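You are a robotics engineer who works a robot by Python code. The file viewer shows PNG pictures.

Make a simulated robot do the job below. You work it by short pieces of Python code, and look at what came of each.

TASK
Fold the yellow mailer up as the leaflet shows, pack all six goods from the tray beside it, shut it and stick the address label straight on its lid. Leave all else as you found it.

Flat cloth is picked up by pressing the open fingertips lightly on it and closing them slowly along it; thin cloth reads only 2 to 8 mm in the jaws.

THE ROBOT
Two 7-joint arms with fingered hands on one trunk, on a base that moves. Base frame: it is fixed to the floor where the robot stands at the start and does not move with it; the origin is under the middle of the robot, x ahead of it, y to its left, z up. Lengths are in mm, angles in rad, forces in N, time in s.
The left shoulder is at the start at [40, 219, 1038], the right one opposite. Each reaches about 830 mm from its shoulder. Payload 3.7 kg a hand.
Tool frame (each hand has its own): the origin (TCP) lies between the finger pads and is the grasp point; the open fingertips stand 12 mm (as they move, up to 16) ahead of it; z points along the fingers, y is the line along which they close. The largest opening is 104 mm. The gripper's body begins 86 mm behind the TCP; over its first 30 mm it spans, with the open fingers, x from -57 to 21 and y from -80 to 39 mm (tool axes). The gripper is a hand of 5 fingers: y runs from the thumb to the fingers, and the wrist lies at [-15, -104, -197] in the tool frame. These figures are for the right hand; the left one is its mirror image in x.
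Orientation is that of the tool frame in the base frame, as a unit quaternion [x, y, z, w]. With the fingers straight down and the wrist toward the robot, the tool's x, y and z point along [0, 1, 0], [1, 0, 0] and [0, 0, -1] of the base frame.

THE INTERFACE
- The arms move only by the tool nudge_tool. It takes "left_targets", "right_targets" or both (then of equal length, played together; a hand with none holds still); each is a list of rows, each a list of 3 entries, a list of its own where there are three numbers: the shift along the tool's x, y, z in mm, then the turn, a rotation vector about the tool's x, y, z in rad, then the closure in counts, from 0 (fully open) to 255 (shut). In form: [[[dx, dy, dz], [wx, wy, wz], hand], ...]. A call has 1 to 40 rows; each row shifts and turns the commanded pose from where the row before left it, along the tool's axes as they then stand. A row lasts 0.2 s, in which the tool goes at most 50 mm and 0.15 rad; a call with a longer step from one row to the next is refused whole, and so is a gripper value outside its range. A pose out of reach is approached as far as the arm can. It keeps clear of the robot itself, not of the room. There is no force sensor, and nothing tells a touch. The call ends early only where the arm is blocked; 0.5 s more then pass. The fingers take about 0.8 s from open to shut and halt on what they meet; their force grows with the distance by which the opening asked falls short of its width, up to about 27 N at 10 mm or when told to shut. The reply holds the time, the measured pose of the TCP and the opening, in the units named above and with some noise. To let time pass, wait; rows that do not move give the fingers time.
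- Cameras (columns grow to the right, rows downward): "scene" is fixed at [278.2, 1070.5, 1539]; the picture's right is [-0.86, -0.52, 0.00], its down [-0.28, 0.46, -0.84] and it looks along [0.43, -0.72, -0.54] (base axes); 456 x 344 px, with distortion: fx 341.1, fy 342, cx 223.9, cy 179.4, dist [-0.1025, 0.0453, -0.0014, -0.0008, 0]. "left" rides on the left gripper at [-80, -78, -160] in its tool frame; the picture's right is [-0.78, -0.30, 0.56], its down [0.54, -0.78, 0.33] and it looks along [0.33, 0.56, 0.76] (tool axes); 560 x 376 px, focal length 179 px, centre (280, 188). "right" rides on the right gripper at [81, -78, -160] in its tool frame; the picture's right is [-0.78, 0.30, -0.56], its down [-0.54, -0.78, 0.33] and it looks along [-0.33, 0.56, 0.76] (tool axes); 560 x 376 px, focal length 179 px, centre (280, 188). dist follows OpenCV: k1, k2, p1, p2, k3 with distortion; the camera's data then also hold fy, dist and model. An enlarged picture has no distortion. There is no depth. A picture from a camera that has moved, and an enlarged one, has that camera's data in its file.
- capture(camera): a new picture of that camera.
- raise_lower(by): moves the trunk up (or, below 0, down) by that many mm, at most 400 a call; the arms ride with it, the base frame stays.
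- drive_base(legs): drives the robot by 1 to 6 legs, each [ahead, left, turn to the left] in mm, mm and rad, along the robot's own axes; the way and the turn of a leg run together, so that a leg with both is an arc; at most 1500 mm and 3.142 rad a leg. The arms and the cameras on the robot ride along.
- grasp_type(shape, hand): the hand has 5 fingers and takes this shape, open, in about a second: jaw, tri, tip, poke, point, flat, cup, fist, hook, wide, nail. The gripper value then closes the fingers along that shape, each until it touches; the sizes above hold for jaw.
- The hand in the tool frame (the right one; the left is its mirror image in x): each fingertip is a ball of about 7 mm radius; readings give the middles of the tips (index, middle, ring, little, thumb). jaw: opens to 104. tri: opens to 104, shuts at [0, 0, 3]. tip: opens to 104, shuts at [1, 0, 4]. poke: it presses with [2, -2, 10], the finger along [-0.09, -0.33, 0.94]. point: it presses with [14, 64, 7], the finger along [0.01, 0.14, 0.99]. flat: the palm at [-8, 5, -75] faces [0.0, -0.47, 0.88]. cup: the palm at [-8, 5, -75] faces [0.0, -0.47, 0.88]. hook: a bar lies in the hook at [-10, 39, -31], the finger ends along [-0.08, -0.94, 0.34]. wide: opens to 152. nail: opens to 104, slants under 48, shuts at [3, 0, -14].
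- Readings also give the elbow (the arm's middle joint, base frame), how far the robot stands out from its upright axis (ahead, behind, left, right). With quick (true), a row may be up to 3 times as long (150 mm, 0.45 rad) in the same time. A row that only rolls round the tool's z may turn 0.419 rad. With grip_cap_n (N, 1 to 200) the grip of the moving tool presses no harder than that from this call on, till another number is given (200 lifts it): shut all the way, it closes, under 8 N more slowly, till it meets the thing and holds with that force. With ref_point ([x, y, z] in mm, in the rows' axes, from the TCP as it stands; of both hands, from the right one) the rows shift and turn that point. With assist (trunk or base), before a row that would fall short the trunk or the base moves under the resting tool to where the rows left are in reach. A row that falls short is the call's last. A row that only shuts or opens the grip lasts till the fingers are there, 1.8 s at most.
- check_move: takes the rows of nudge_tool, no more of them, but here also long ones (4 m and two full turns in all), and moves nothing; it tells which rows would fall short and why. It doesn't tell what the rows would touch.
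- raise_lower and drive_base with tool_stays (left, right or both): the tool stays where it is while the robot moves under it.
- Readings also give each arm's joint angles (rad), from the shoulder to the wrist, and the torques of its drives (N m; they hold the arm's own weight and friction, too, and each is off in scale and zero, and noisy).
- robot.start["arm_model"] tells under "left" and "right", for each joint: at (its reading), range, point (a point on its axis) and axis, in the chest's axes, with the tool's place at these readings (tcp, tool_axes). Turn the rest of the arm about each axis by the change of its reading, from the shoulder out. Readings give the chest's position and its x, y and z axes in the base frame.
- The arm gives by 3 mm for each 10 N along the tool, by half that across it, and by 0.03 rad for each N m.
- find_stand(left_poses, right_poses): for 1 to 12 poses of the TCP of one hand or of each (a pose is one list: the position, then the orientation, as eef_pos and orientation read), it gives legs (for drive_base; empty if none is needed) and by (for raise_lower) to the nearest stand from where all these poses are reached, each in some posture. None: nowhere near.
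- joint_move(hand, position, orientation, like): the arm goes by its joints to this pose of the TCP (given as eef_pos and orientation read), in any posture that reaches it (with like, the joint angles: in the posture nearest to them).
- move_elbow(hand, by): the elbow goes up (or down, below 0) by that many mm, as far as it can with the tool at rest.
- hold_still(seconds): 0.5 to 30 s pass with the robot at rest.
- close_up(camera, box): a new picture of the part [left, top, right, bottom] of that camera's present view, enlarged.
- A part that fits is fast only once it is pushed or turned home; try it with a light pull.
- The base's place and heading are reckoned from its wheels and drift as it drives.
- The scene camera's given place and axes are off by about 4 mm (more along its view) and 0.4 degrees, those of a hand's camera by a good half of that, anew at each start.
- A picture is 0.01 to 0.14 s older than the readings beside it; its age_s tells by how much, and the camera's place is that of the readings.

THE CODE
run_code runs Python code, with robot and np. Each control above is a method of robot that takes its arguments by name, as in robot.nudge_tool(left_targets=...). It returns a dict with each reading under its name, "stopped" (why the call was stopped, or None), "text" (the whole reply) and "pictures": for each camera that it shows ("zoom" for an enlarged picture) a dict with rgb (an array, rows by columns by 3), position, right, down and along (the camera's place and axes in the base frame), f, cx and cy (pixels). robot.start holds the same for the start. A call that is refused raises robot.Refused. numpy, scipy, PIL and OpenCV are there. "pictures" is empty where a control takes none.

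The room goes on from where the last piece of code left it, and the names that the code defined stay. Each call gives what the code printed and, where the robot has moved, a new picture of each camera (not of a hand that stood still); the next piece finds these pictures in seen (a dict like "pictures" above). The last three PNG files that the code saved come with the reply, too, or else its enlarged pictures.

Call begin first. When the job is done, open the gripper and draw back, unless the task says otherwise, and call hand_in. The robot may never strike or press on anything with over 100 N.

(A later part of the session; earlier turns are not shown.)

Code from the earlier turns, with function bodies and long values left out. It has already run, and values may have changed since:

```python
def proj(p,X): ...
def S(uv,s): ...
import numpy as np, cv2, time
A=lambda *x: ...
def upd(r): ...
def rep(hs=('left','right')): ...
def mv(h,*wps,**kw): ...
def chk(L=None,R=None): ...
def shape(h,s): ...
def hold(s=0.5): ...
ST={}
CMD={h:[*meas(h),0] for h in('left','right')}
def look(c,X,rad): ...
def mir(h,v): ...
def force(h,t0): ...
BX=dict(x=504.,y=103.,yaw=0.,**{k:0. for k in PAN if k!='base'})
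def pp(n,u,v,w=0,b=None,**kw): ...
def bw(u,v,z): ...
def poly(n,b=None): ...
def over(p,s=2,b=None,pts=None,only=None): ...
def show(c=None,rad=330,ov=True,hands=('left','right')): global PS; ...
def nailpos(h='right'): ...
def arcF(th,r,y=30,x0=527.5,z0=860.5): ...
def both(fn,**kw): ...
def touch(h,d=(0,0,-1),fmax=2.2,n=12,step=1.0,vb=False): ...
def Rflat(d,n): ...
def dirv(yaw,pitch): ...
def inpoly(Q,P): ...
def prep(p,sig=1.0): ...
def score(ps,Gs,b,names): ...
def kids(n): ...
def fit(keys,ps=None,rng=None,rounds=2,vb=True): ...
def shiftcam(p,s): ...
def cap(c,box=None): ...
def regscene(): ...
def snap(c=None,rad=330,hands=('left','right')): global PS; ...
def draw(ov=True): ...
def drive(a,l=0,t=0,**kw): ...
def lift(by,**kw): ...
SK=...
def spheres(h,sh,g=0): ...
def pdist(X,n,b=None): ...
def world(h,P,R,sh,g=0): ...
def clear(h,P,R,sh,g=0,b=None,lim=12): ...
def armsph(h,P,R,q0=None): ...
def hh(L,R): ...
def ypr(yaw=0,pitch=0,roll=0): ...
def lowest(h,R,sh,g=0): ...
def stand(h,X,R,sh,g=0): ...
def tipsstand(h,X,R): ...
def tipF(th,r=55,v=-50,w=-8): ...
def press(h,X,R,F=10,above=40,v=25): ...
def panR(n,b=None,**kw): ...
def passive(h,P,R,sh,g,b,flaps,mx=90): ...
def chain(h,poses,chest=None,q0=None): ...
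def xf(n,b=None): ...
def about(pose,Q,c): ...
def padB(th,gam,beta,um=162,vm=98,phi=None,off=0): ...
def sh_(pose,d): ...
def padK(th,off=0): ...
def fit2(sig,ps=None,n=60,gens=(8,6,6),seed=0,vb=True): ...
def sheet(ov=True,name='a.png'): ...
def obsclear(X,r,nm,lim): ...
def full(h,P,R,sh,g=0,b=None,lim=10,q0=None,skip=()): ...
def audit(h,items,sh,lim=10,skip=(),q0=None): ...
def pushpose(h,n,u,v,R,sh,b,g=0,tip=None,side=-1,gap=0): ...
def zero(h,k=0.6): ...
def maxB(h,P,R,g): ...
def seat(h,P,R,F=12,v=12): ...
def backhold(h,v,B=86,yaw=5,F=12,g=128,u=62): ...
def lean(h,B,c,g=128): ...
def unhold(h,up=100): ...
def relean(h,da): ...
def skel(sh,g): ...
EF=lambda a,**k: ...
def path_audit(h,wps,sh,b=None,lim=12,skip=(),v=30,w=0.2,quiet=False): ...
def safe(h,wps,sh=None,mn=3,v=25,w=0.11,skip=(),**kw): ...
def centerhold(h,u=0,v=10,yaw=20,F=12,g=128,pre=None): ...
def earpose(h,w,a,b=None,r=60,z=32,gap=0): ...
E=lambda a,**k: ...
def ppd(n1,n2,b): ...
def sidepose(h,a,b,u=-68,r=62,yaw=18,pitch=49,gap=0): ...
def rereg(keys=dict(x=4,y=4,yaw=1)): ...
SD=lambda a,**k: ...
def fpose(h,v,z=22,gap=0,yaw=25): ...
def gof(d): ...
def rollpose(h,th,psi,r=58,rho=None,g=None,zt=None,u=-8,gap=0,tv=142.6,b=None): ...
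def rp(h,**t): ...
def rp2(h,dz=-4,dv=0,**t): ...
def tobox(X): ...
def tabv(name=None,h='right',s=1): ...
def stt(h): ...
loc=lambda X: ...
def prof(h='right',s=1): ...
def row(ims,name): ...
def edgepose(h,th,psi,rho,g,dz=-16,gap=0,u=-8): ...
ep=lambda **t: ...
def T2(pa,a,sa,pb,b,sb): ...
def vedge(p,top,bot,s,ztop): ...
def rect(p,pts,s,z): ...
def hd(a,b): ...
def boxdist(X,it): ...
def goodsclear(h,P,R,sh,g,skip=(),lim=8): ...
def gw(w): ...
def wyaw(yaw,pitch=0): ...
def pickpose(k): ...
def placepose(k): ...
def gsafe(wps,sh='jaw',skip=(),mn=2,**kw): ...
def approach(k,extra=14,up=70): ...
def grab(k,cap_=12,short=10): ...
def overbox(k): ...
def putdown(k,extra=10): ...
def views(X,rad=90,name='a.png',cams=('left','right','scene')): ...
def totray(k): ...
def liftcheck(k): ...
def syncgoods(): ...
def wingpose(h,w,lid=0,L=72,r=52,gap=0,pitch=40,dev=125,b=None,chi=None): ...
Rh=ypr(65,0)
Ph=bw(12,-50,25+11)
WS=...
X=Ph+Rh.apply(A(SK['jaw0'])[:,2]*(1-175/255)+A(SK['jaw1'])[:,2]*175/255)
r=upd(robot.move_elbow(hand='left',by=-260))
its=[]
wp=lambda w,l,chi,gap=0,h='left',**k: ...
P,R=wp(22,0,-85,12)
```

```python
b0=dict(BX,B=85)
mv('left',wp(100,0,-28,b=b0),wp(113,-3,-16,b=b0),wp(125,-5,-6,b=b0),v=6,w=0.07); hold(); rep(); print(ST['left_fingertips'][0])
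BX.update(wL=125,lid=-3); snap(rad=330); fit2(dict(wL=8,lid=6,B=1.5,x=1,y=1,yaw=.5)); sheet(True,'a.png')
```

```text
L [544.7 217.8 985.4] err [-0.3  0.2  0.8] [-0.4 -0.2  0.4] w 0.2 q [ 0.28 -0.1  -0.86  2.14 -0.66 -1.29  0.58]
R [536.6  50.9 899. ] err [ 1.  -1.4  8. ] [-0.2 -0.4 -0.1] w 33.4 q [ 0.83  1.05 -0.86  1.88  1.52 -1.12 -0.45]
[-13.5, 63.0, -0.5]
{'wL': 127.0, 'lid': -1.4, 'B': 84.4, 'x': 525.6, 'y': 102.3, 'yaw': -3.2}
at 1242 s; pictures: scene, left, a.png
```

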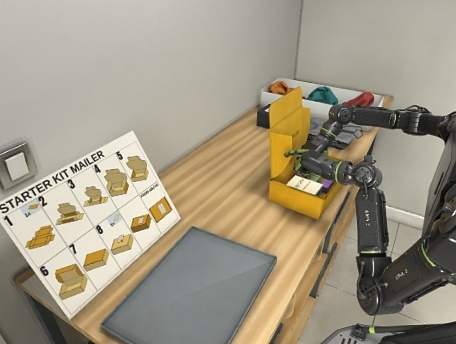

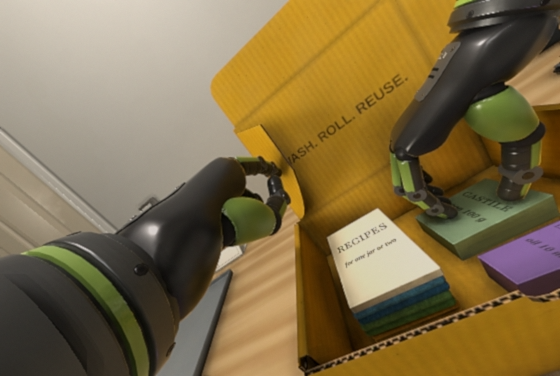

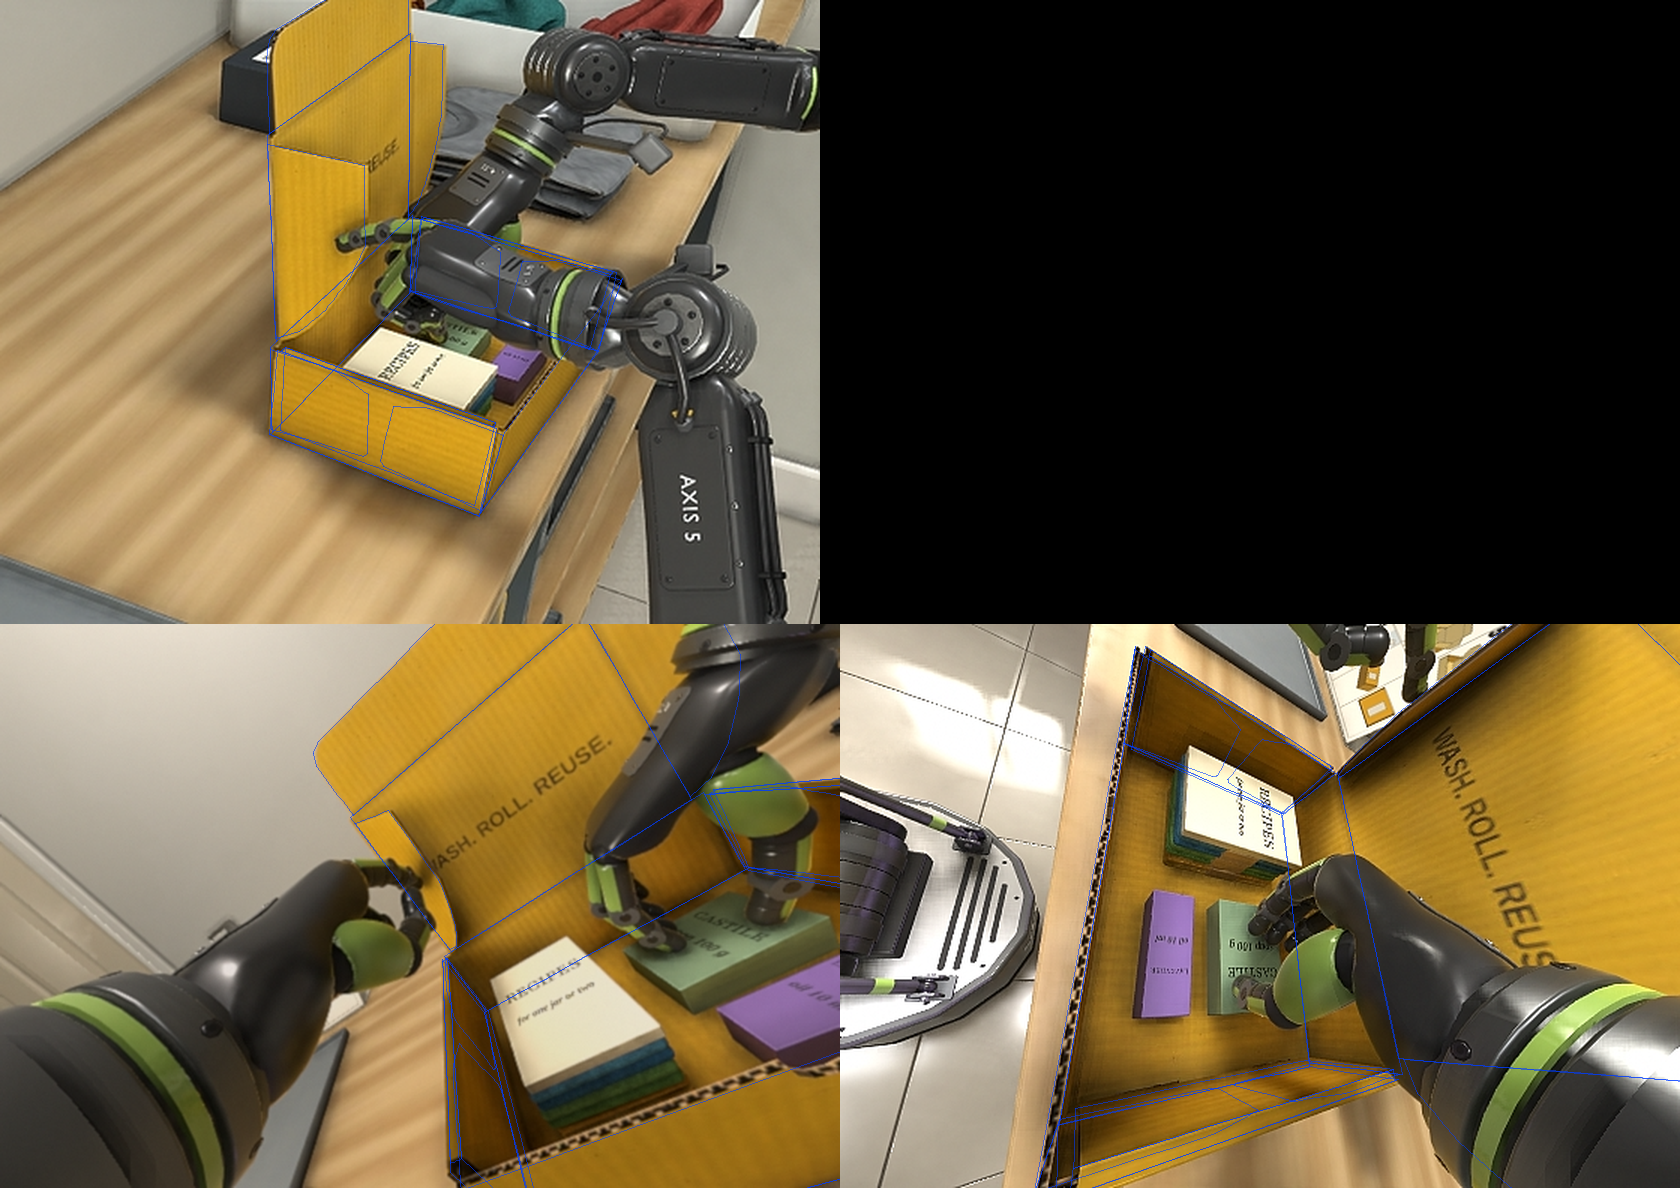

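```python
mv('left',wp(113,-3,-14,b=b0),wp(100,0,-22,b=b0),wp(85,0,-28,b=b0,gap=12),v=7,w=0.08); hold()
BX.update(wL=87,lid=0); snap(rad=330); fit2(dict(wL=5,lid=3,B=1.5)); sheet(True,'a.png')
```

```text
{'wL': 77.5, 'lid': 1.1, 'B': 84.3}
at 1245 s; pictures: scene, left, a.png
```

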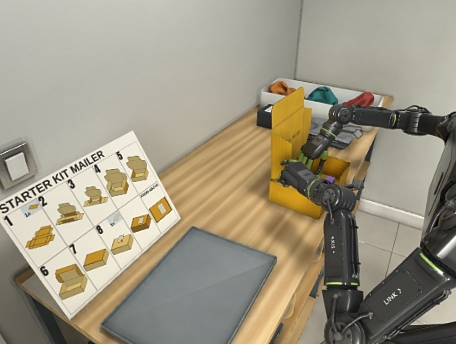

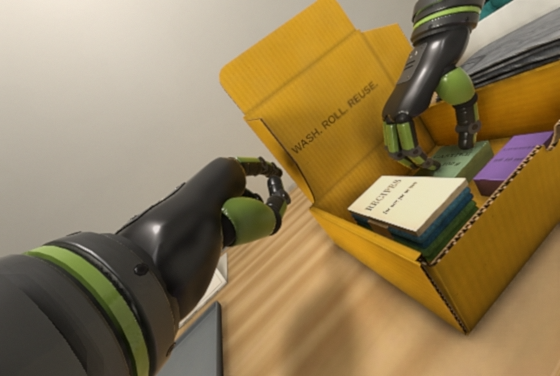

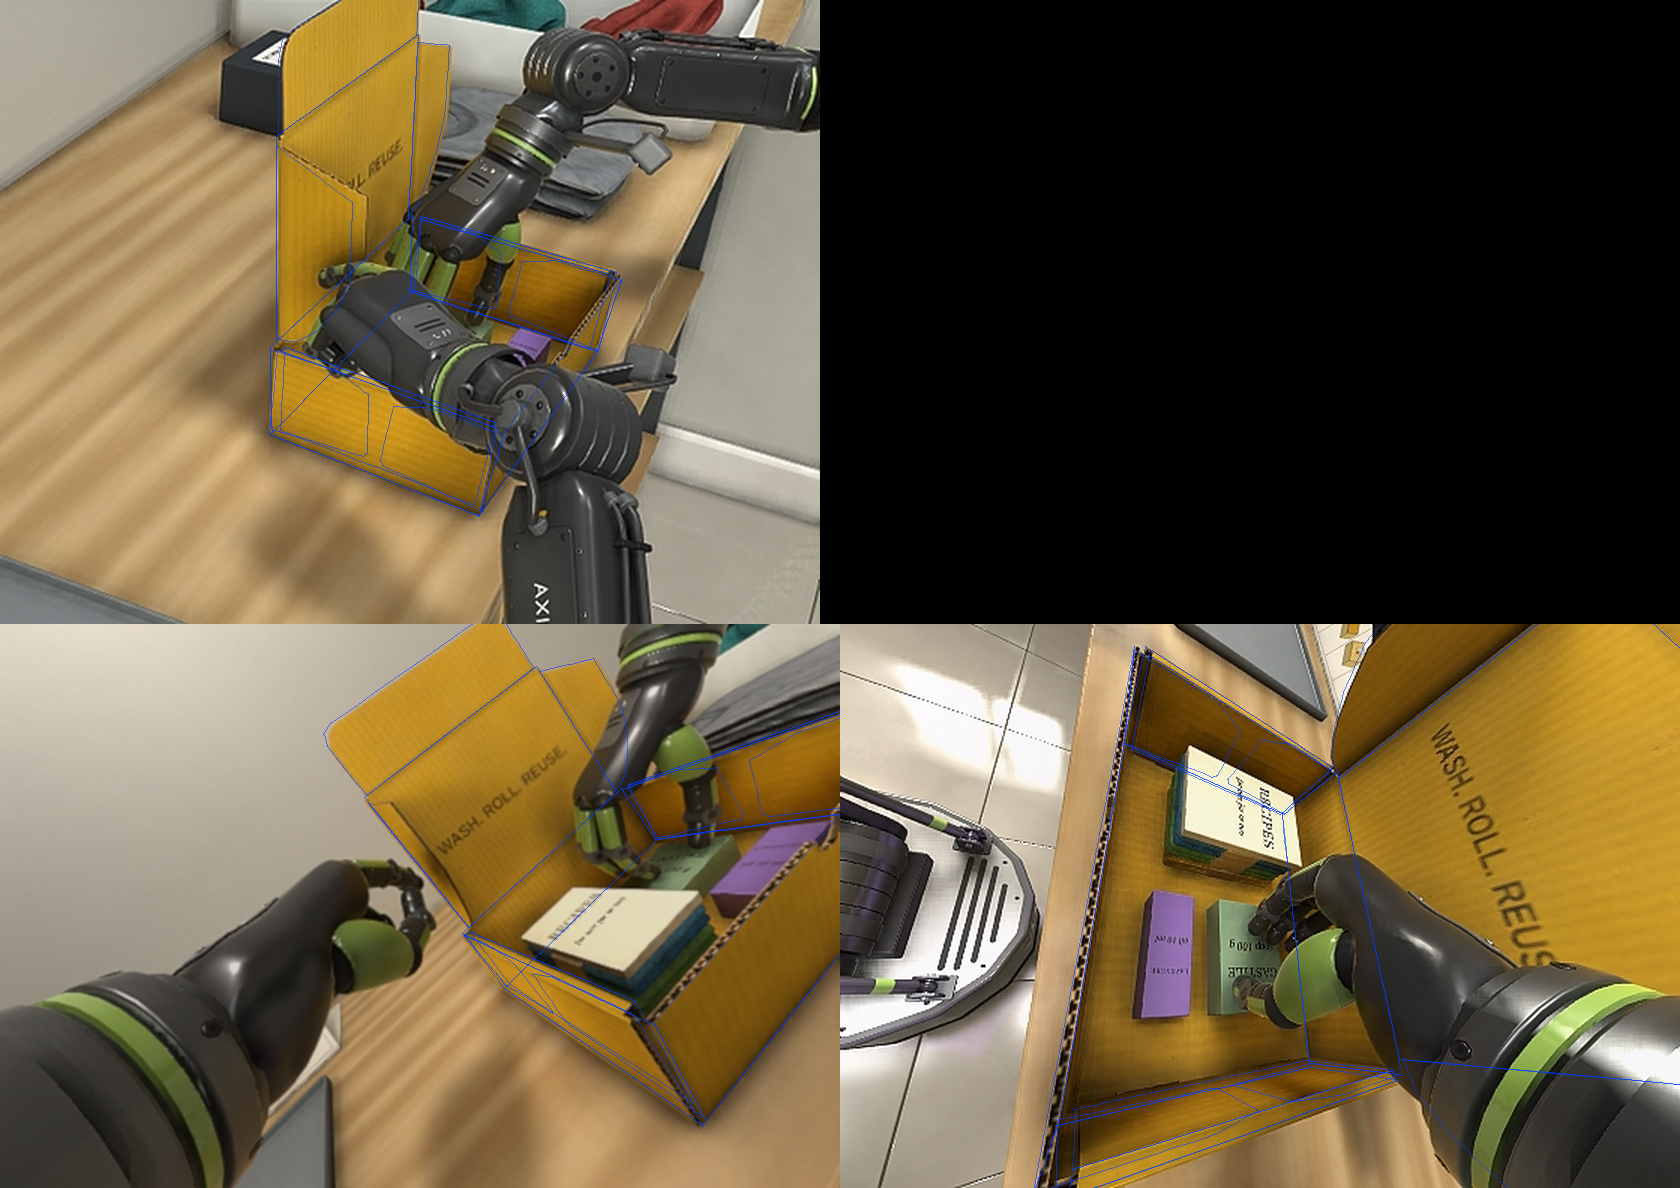

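```python
def angfrom(p,uv,n,u,v,key=None,rng=(40,150)):
    key=key or n; As=np.arange(*rng,.25); d=[np.linalg.norm(proj(p,pp(n,u,v,**{key:a})[None])[0]-A(uv)) for a in As]; i=int(np.argmin(d)); return As[i],round(d[i],1)
print(angfrom(PS['scene'],S((367,196),1.8),'wL',303,190.5),angfrom(PS['left'],S((388,179),1.5),'wL',303,190.5))
p=look('left',pp('wL',250,170,wL=88),100); BX['wL']=88; over(p,2,only=['wL','sL']).save('a.png')
p=look('scene',pp('wL',250,170,wL=88),100); over(p,2.5,only=['wL','sL']).save('b.png')
```

```text
(np.float64(91.25), np.float64(1.4)) (np.float64(86.5), np.float64(1.5))
at 1245 s; pictures: a.png, b.png
```

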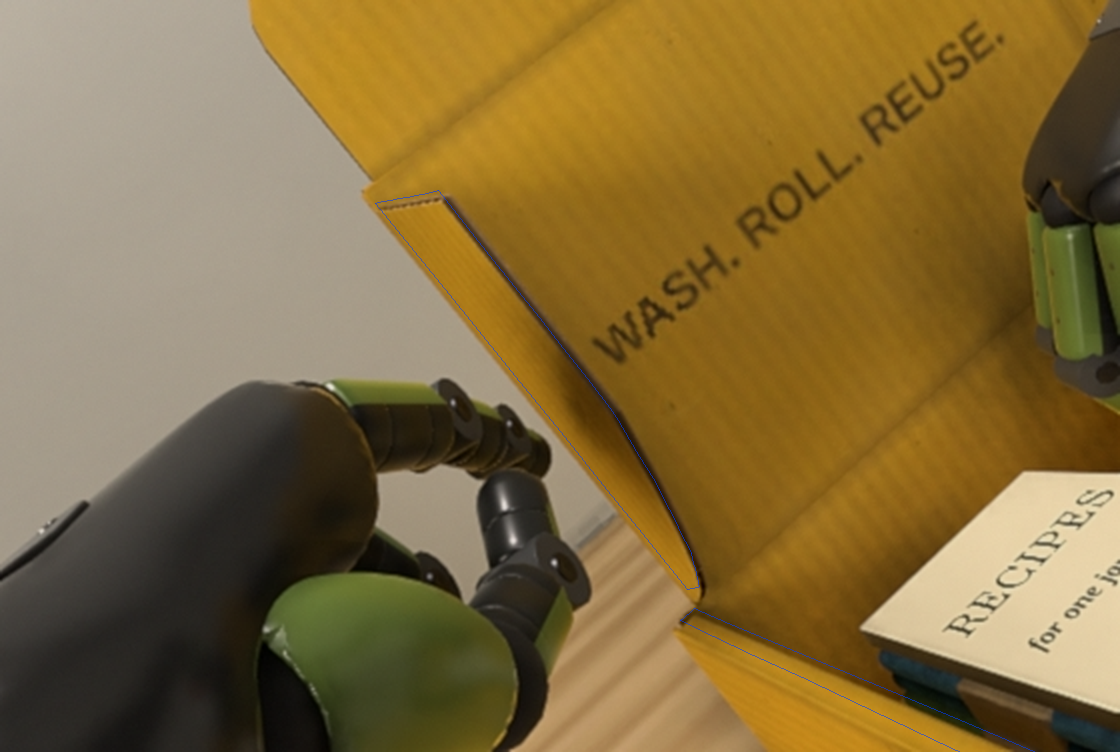

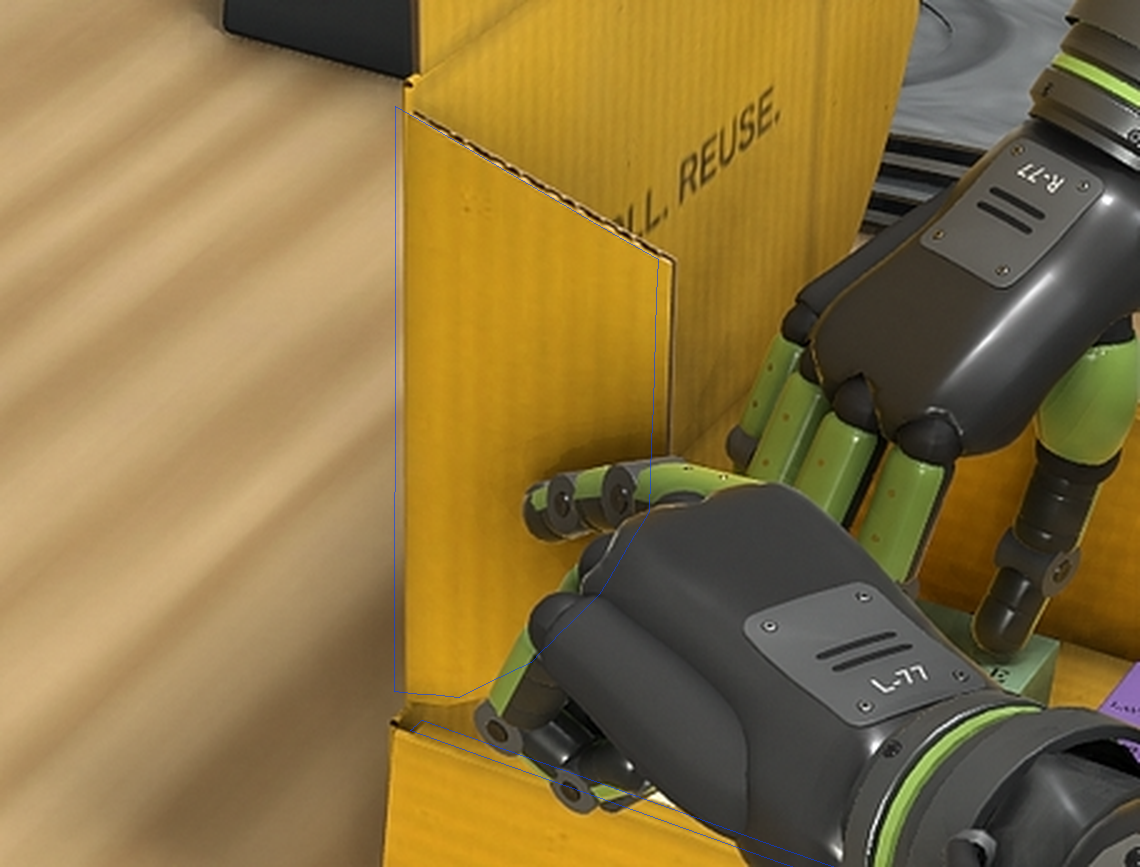

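```python
mv('left',wp(88,0,-28,b=b0),wp(100,0,-22,b=b0),wp(113,-3,-14,b=b0),wp(128,-5,-5,b=b0),v=7,w=0.08); hold()
BX.update(wL=129,lid=-1.5); snap(rad=330); fit2(dict(wL=4,lid=3))
mv('left',wp(113,-3,-14,b=b0),wp(100,0,-22,b=b0),wp(85,0,-28,b=b0,gap=12),v=7,w=0.08); hold()
BX.update(wL=91,lid=1); p=look('left',pp('wL',250,170),100); over(p,2,only=['wL','sL']).save('a.png')
safe('left',[(CMD['left'][0]+A(-60,70,50),ypr(-30,25))],v=20); zero('left')
unhold('right',up=150)
```

```text
{'wL': 129.8, 'lid': -3.2}
left path: ikerr 0.031 margin 0.03 {}
left hand would fall short: row 1 (row 1: joint 4 at its end (1 is at the shoulder); short by 8.0 mm and 0.017 rad; the last pose is in reach with the trunk moved by -50.0 mm; with assist the robot looks for a place from which the rows are in reach)
left fingertips at the last pose, as now bent (base frame): [[528.0, 308.0, 1059.0], [468.0, 375.0, 1081.0], [473.0, 390.0, 1085.0], [477.0, 402.0, 1089.0], [493.0, 326.0, 1070.0]]
Traceback (most recent call last):
  File "code145", line 5, in <module>
    safe('left',[(CMD['left'][0]+A(-60,70,50),ypr(-30,25))],v=20); zero('left')
    ~~~~^^^^^^^^^^^^^^^^^^^^^^^^^^^^^^^^^^^^^^^^^^^^^^^^^^^^^^^^^
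Halt: reach
at 1252 s; pictures: scene, left, a.png
```

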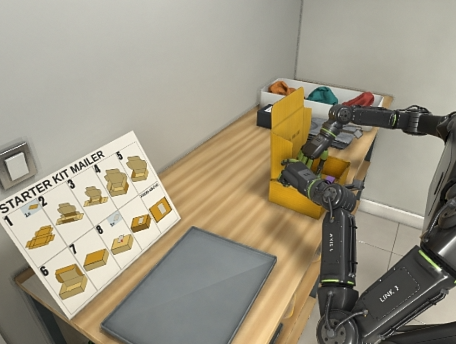

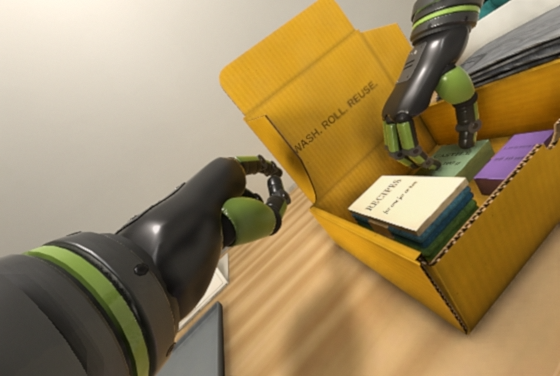

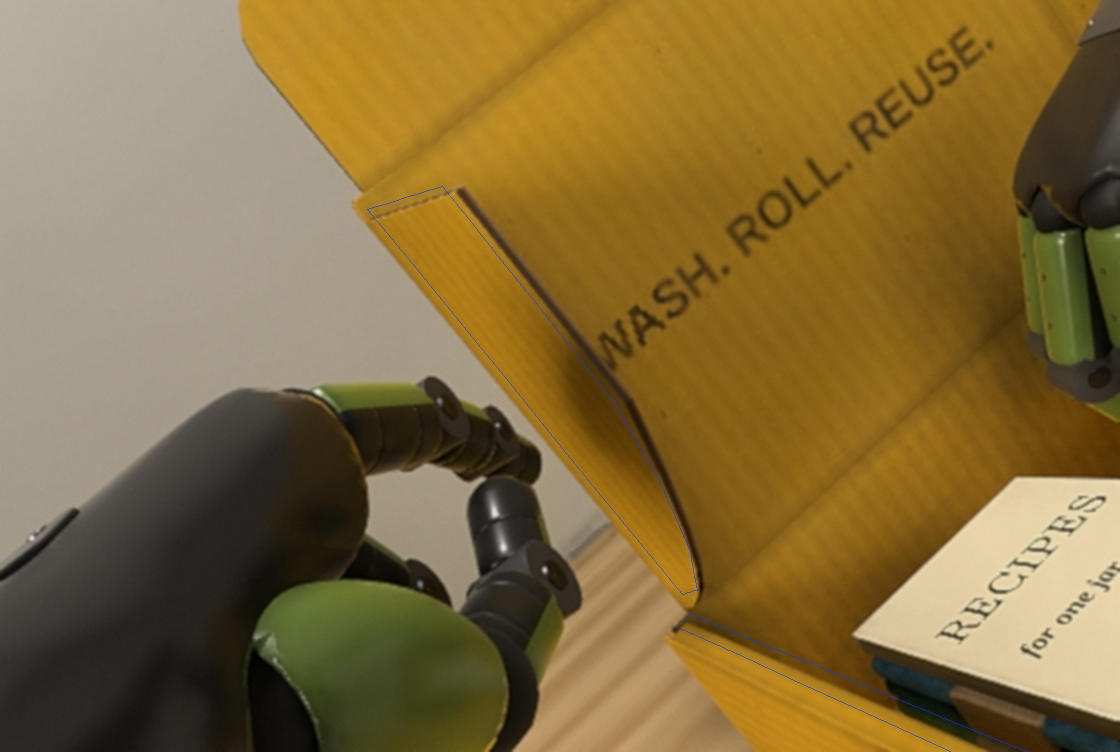

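```python
BX.update(wL=94.5,lid=0.5,B=84.5)
safe('left',[(CMD['left'][0]+A(-10,50,20),ypr(-40,25)),(A(500,340,1060),ypr(-40,5))],v=20); zero('left')
unhold('right',up=150)
safe('right',[(A(430,-40,1080),ypr(45,10),0)],v=22)
safe('left',[(A(430,400,1090),ypr(-40,0),0)],v=22)
shape('left','jaw'); shape('right','point'); rep()
print(tobox(CMD['left'][0]+A(0,-340,0)),tobox(CMD['right'][0]+A(0,-340,0)))
for dy in(0,-100,-200,-340): print(dy,clear('left',CMD['left'][0]+A(0,dy,0),CMD['left'][1],'jaw',0,lim=50))
```

```text
left path: ikerr 0.000 margin 0.21 {}
right path: ikerr 0.001 margin 0.27 {}
left path: ikerr 0.000 margin 0.14 {}
L [ 429.3  400.8 1091.7] err [-0.7  0.8  1.7] [ 0.  -0.1  0.2] w 100.9 q [ 1.22  0.8  -0.62  2.38  1.47 -1.73  0.64]
R [ 430.2  -41.5 1079.2] err [ 0.2 -1.5 -0.8] [-0.  -0.2  0.1] w 0.2 q [ 1.02  1.87 -0.79  2.25  2.1  -0.88 -0.36]
[-93.091 -47.485 229.   ] [ -68.702 -486.809  219.   ]
0 {}
-100 {}
-200 {}
-340 {}
at 1265 s; pictures: scene, right, left
```

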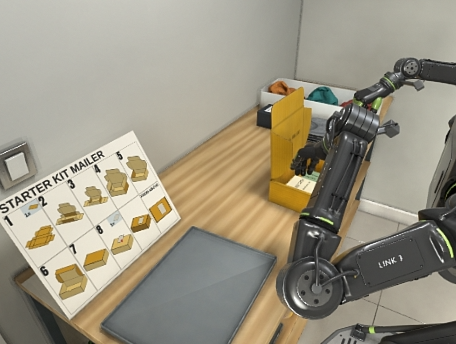

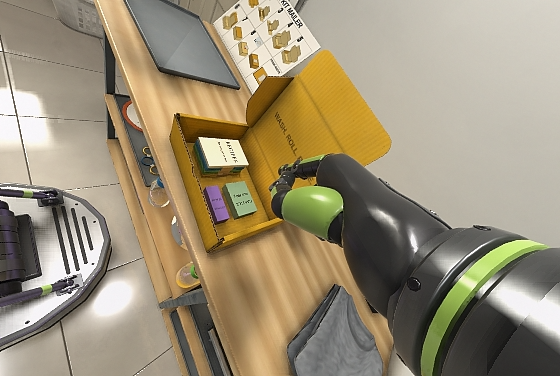

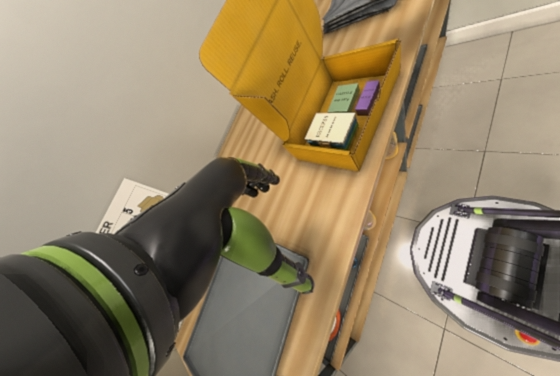

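```python
drive(-3,-335,0)
safe('left',[(A(430,200,1090),ypr(-50,0),0)],v=22); safe('right',[(A(500,-230,1060),ypr(60,25),0)],v=22)
r=upd(robot.move_elbow(hand='right',by=-260)); print(r['stopped'],ST['right_elbow']); hold()
rereg(); syncgoods(); sheet(True,'a.png'); rep()
Lh=ypr(-55,0); Pl=bw(-8,56,56.5+11)
WS=((0,0,12,-100),(0,0,0,-100),(20,5,0,-90),(40,6,0,-78),(60,6,0,-63),(80,3,0,-46),(100,0,0,-28),(115,-3,0,-14),(128,-5,0,-5))
its=[]
for w,l,gp,chi in WS:
    P,R,b=wingpose('right',w,l,gap=gp,chi=chi); its.append((f"{w} P{tobox(P).round(0)} hh{hh((Pl,Lh,'jaw',175),(P,R,'point',0))}",P,R,0,b))
audit('right',its,'point',lim=12)
print(full('left',Pl,Lh,'jaw',175,lim=30),goodsclear('left',Pl,Lh,'jaw',175,lim=15)); X=Pl+Lh.apply(mir('left',A(SK['jaw0'])[:,2]*(1-175/255)+A(SK['jaw1'])[:,2]*175/255)); print(A([tobox(x) for x in X]).round(0))
print(clear('left',Pl,Lh,'jaw',175,dict(BX,lid=15),lim=30))
print(chk(R=[(its[0][1]+A(0,-40,20),its[0][2])]+[(i[1],i[2]) for i in its]))
```

```text
drive None [82.4, -65.2, 0.001]
left path: ikerr 0.000 margin 0.15 {}
right path: ikerr 0.000 margin 0.25 {}
None [310.5, -355.8, 923.9]
{'x': 524.1, 'y': 100.6, 'yaw': -3.2}
scene off [0.25 0.25 0.4 ]
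L [ 432.3  202.1 1091.1] err [2.3 2.1 1.1] [ 0.1 -0.1 -0.2] w 100.9 q [ 0.82  1.27 -0.23  2.19  1.82 -1.54 -0.07]
R [ 501.5 -228.  1060.4] err [1.5 2.  0.4] [-0.2 -0.1 -0.2] w 0.2 q [ 0.58  0.22  0.27  2.22  1.2  -1.94 -0.32]
0 P[ 142. -218.  114.] hh(205, 'middle1', 'index3') OK m0.21 el0.75 
0 P[ 130. -218.  115.] hh(201, 'middle1', 'index3') OK m0.20 el0.86 wR:0(index3)
20 P[  97. -220.  116.] hh(193, 'middle1', 'index3') OK m0.29 el1.33 wR:0(index3)
40 P[  69. -215.  116.] hh(182, 'middle1', 'index3') OK m0.42 el1.69 wR:0(index3)
60 P[  43. -202.  116.] hh(169, 'middle1', 'index3') OK m0.36 el2.02 wR:0(index3)
80 P[  24. -181.  118.] hh(153, 'middle1', 'index3') OK m0.22 el2.26 wR:0(index3)
100 P[  13. -154.  121.] hh(137, 'middle1', 'index3') OK m0.03 el2.33 wR:0(index3)
115 P[  12. -131.  123.] hh(124, 'palm', 'thumb3') OK m0.03 el2.24 wR:0(index3)
128 P[  16. -113.  124.] hh(80, 'cam', 'cam') OK m0.03 el2.11 wR:0(index3)
(array([ 0.628,  0.957, -0.506,  1.975,  1.396, -1.331, -0.334]), 0.0004130706072225775, np.float64(0.5387504758599981), {'wL': (10, 'palm')}) {'blue': (6.1, 'middle3'), 'book': (0.0, 'middle3')}
[[ -1.  35.  64.]
 [ 14.  44.  64.]
 [ 28.  53.  68.]
 [ 40.  61.  82.]
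 [-21.  75.  65.]]
{'lid': (27.2, 'palm'), 'wL': (-13.0, 'palm')}
every row is in reach
right fingertips at the last pose, as now bent (base frame): [[582.0, 1.0, 1020.0], [493.0, -25.0, 1024.0], [489.0, -40.0, 1027.0], [485.0, -52.0, 1030.0], [541.0, 5.0, 1025.0]]
at 1276 s; pictures: scene, right, left, a.png
```

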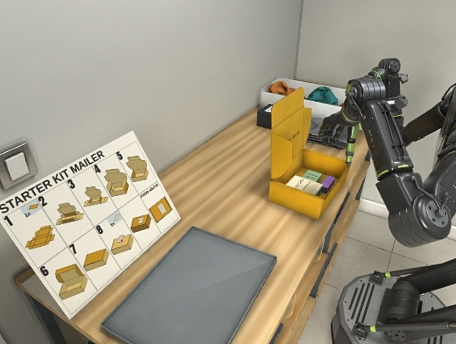

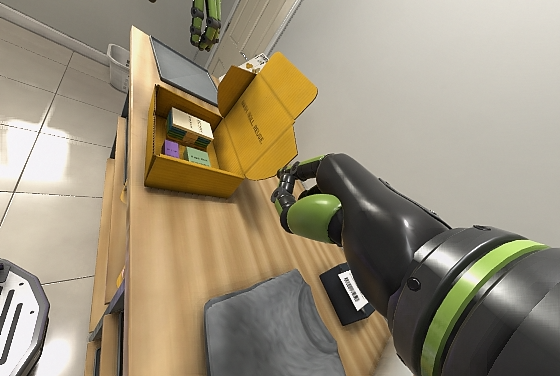

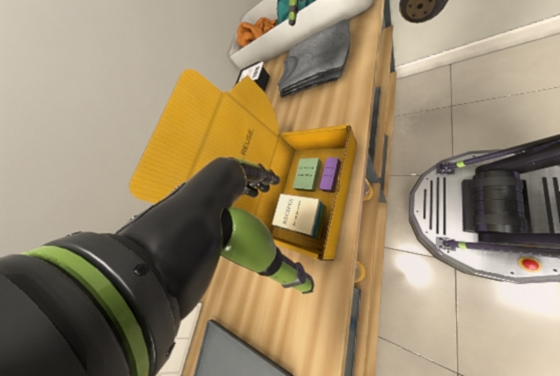

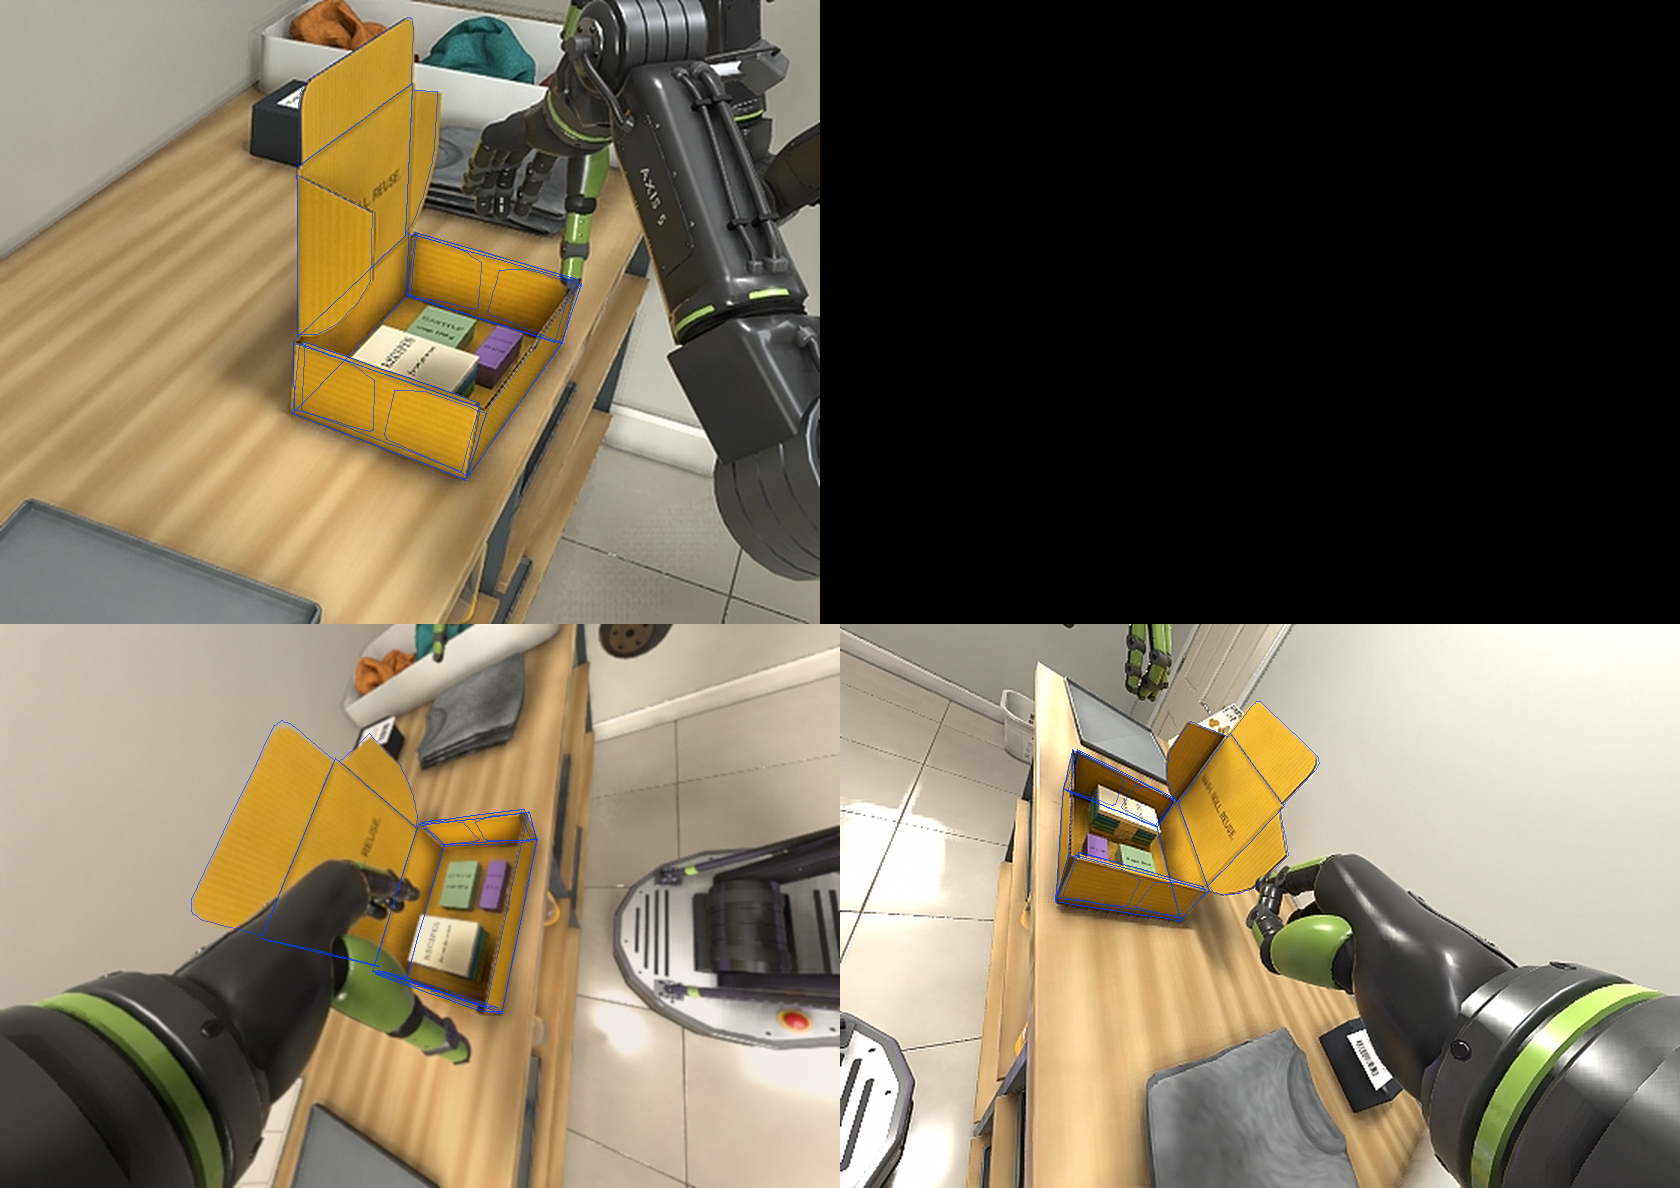

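```python
r=upd(robot.move_elbow(hand='right',by=60)); print(r['stopped'],ST['right_elbow']); zero('right'); zero('left')
Lh=ypr(-40,0); Pl=bw(-22,50,56.5+11)
print(clear('left',Pl,Lh,'jaw',190,dict(BX,lid=15),lim=30)); X=Pl+Lh.apply(mir('left',A(SK['jaw0'])[:,2]*(1-190/255)+A(SK['jaw1'])[:,2]*190/255)); print(A([tobox(x) for x in X]).round(0), hh((Pl,Lh,'jaw',190),(its[-1][1],its[-1][2],'point',0)))
safe('left',[(bw(-45,55,200),Lh,190),(Pl+A(0,0,25),Lh)],v=22); seat('left',Pl,Lh,F=15)
wp=lambda w,l,chi,gap=0,**k: wingpose('right',w,l,gap=gap,chi=chi,**k)[:2]
P,R=wp(0,0,-100,12)
safe('right',[(P+A(-40,-80,35),ypr(85,36)),(P+A(0,-55,15),R)],v=20); print(ST['right_elbow']); safe('right',[(P,R)],v=15); zero('right'); print(ST['right_elbow'])
snap(rad=330); sheet(True,'a.png')
```

```text
None [251.3, -500.7, 976.9]
{'wL': (11.9, 'palm')}
[[-12.  34.  64.]
 [  0.  46.  64.]
 [ 11.  59.  68.]
 [ 21.  69.  81.]
 [-37.  63.  65.]] (42, 'cam', 'cam')
left path: ikerr 0.000 margin 0.31 {}
seat left [-1.9  1.9 16. ] [ 0.   0.  -7.5]
right path: ikerr 0.001 margin 0.26 {}
[400.2, -369.8, 1038.9]
right path: ikerr 0.000 margin 0.31 {}
[400.8, -343.0, 1027.6]
at 1290 s; pictures: scene, right, left, a.png
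```

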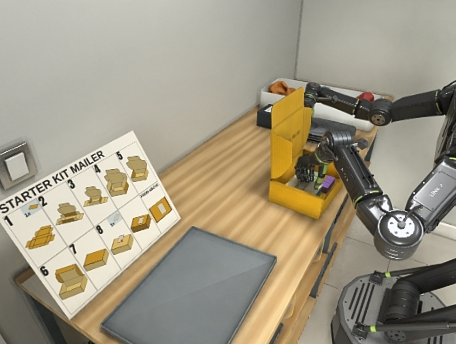

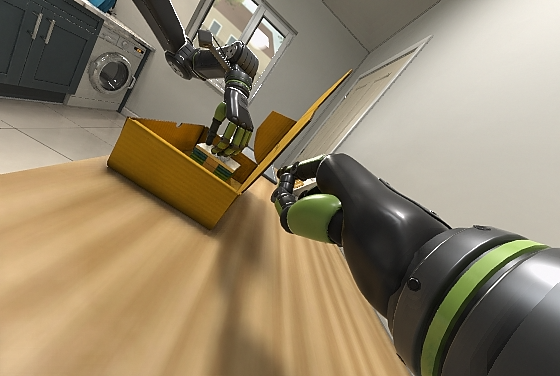

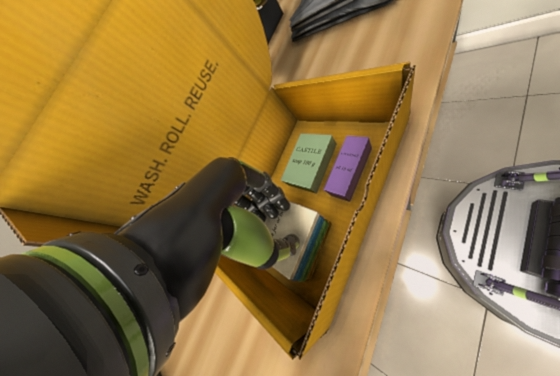

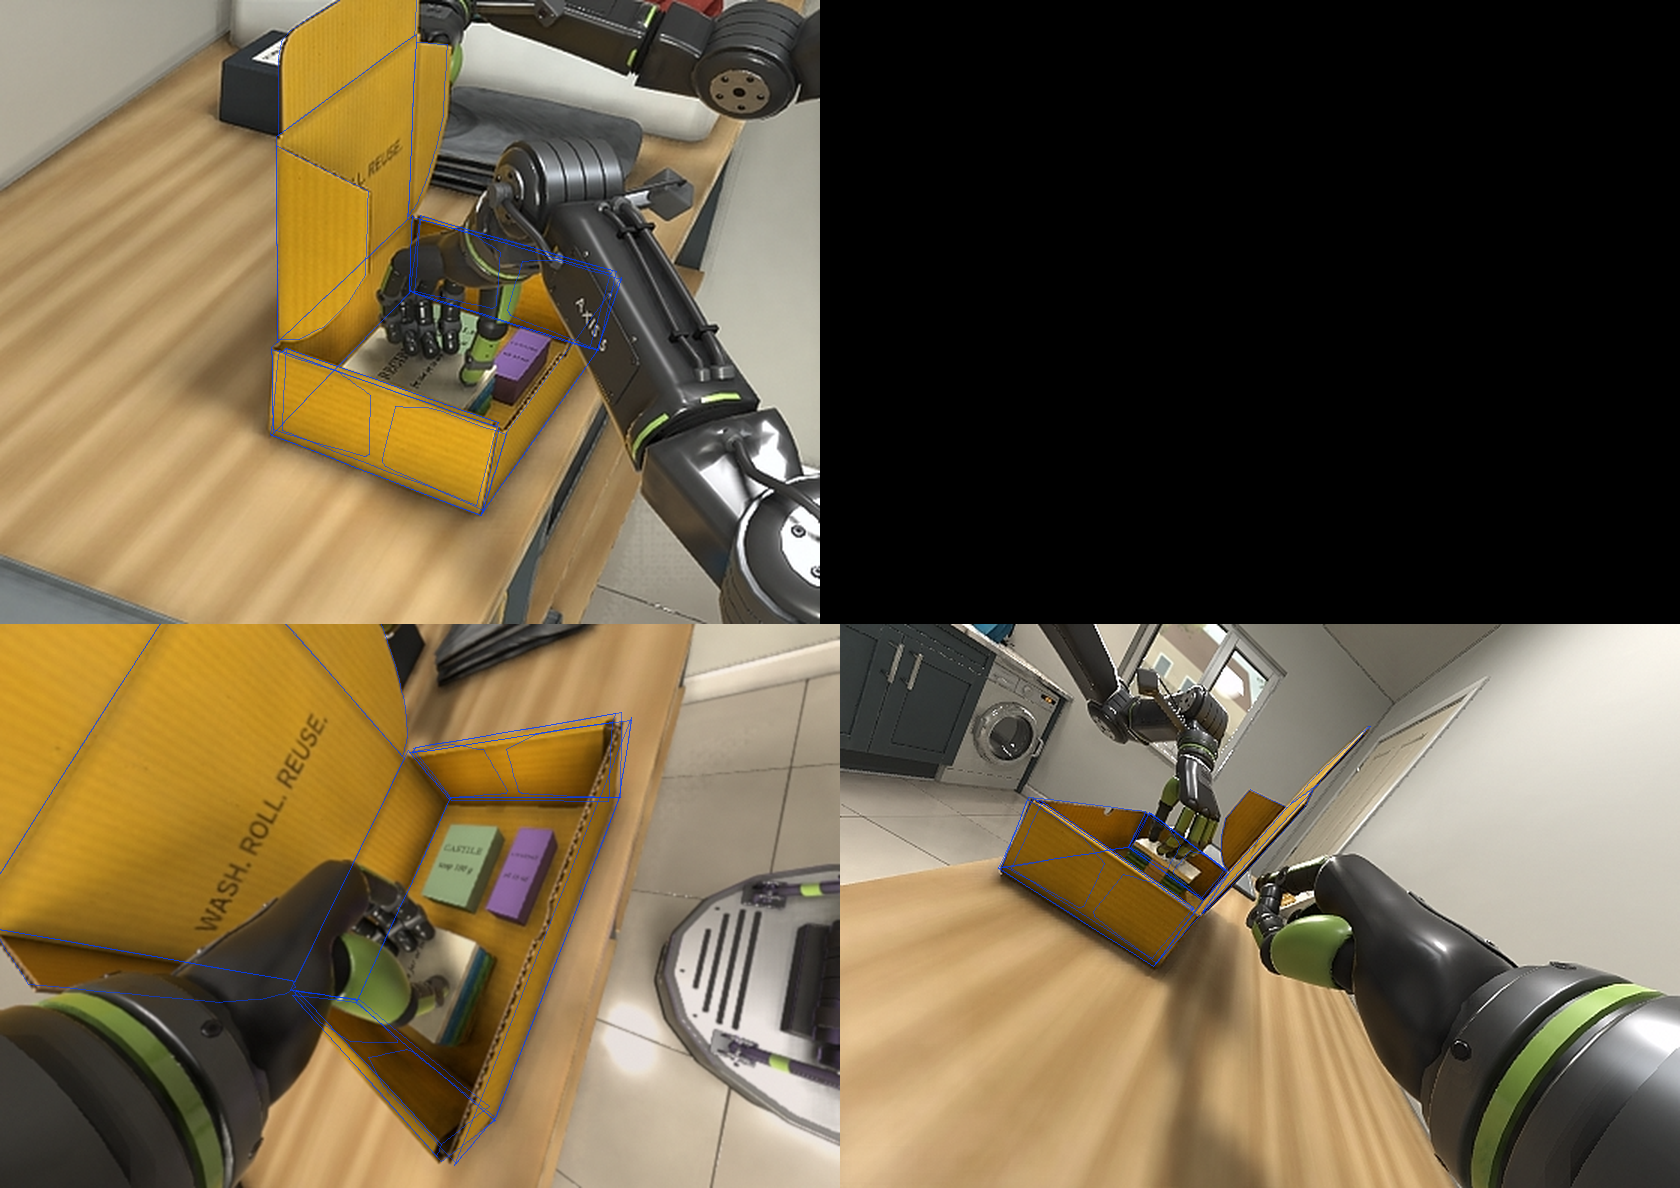

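```python
b0=dict(BX,B=85,lid=0)
mv('right',wp(0,0,-100,b=b0),wp(20,6,-90,b=b0),wp(40,8,-78,b=b0),wp(60,7,-63,b=b0),wp(80,3,-46,b=b0),v=7,w=0.08); hold(); rep(); print(ST['right_elbow'])
BX.update(wR=80,lid=6); snap(rad=330); fit2(dict(wR=8,lid=5,B=2,x=1.5,y=1.5,yaw=.7)); sheet(True,'a.png')
```

```text
L [505.6 148.5 929.6] err [ 0.7 -3.3  8.6] [-0.7 -0.4  0.1] w 24.9 q [ 0.6   1.04 -0.56  2.14  1.22 -1.23  0.06]
R [537.6 -86.8 978.5] err [ 0.9 -5.1 -0.6] [ 0.3  0.1 -0.4] w 95.8 q [ 0.2   0.21 -0.31  2.27  0.59 -1.03 -0.15]
[201.6, -346.3, 871.7]
{'wR': 68.7, 'lid': 15.0, 'B': 87.7, 'x': 524.9, 'y': 100.0, 'yaw': -3.2}
at 1295 s; pictures: scene, right, a.png
```

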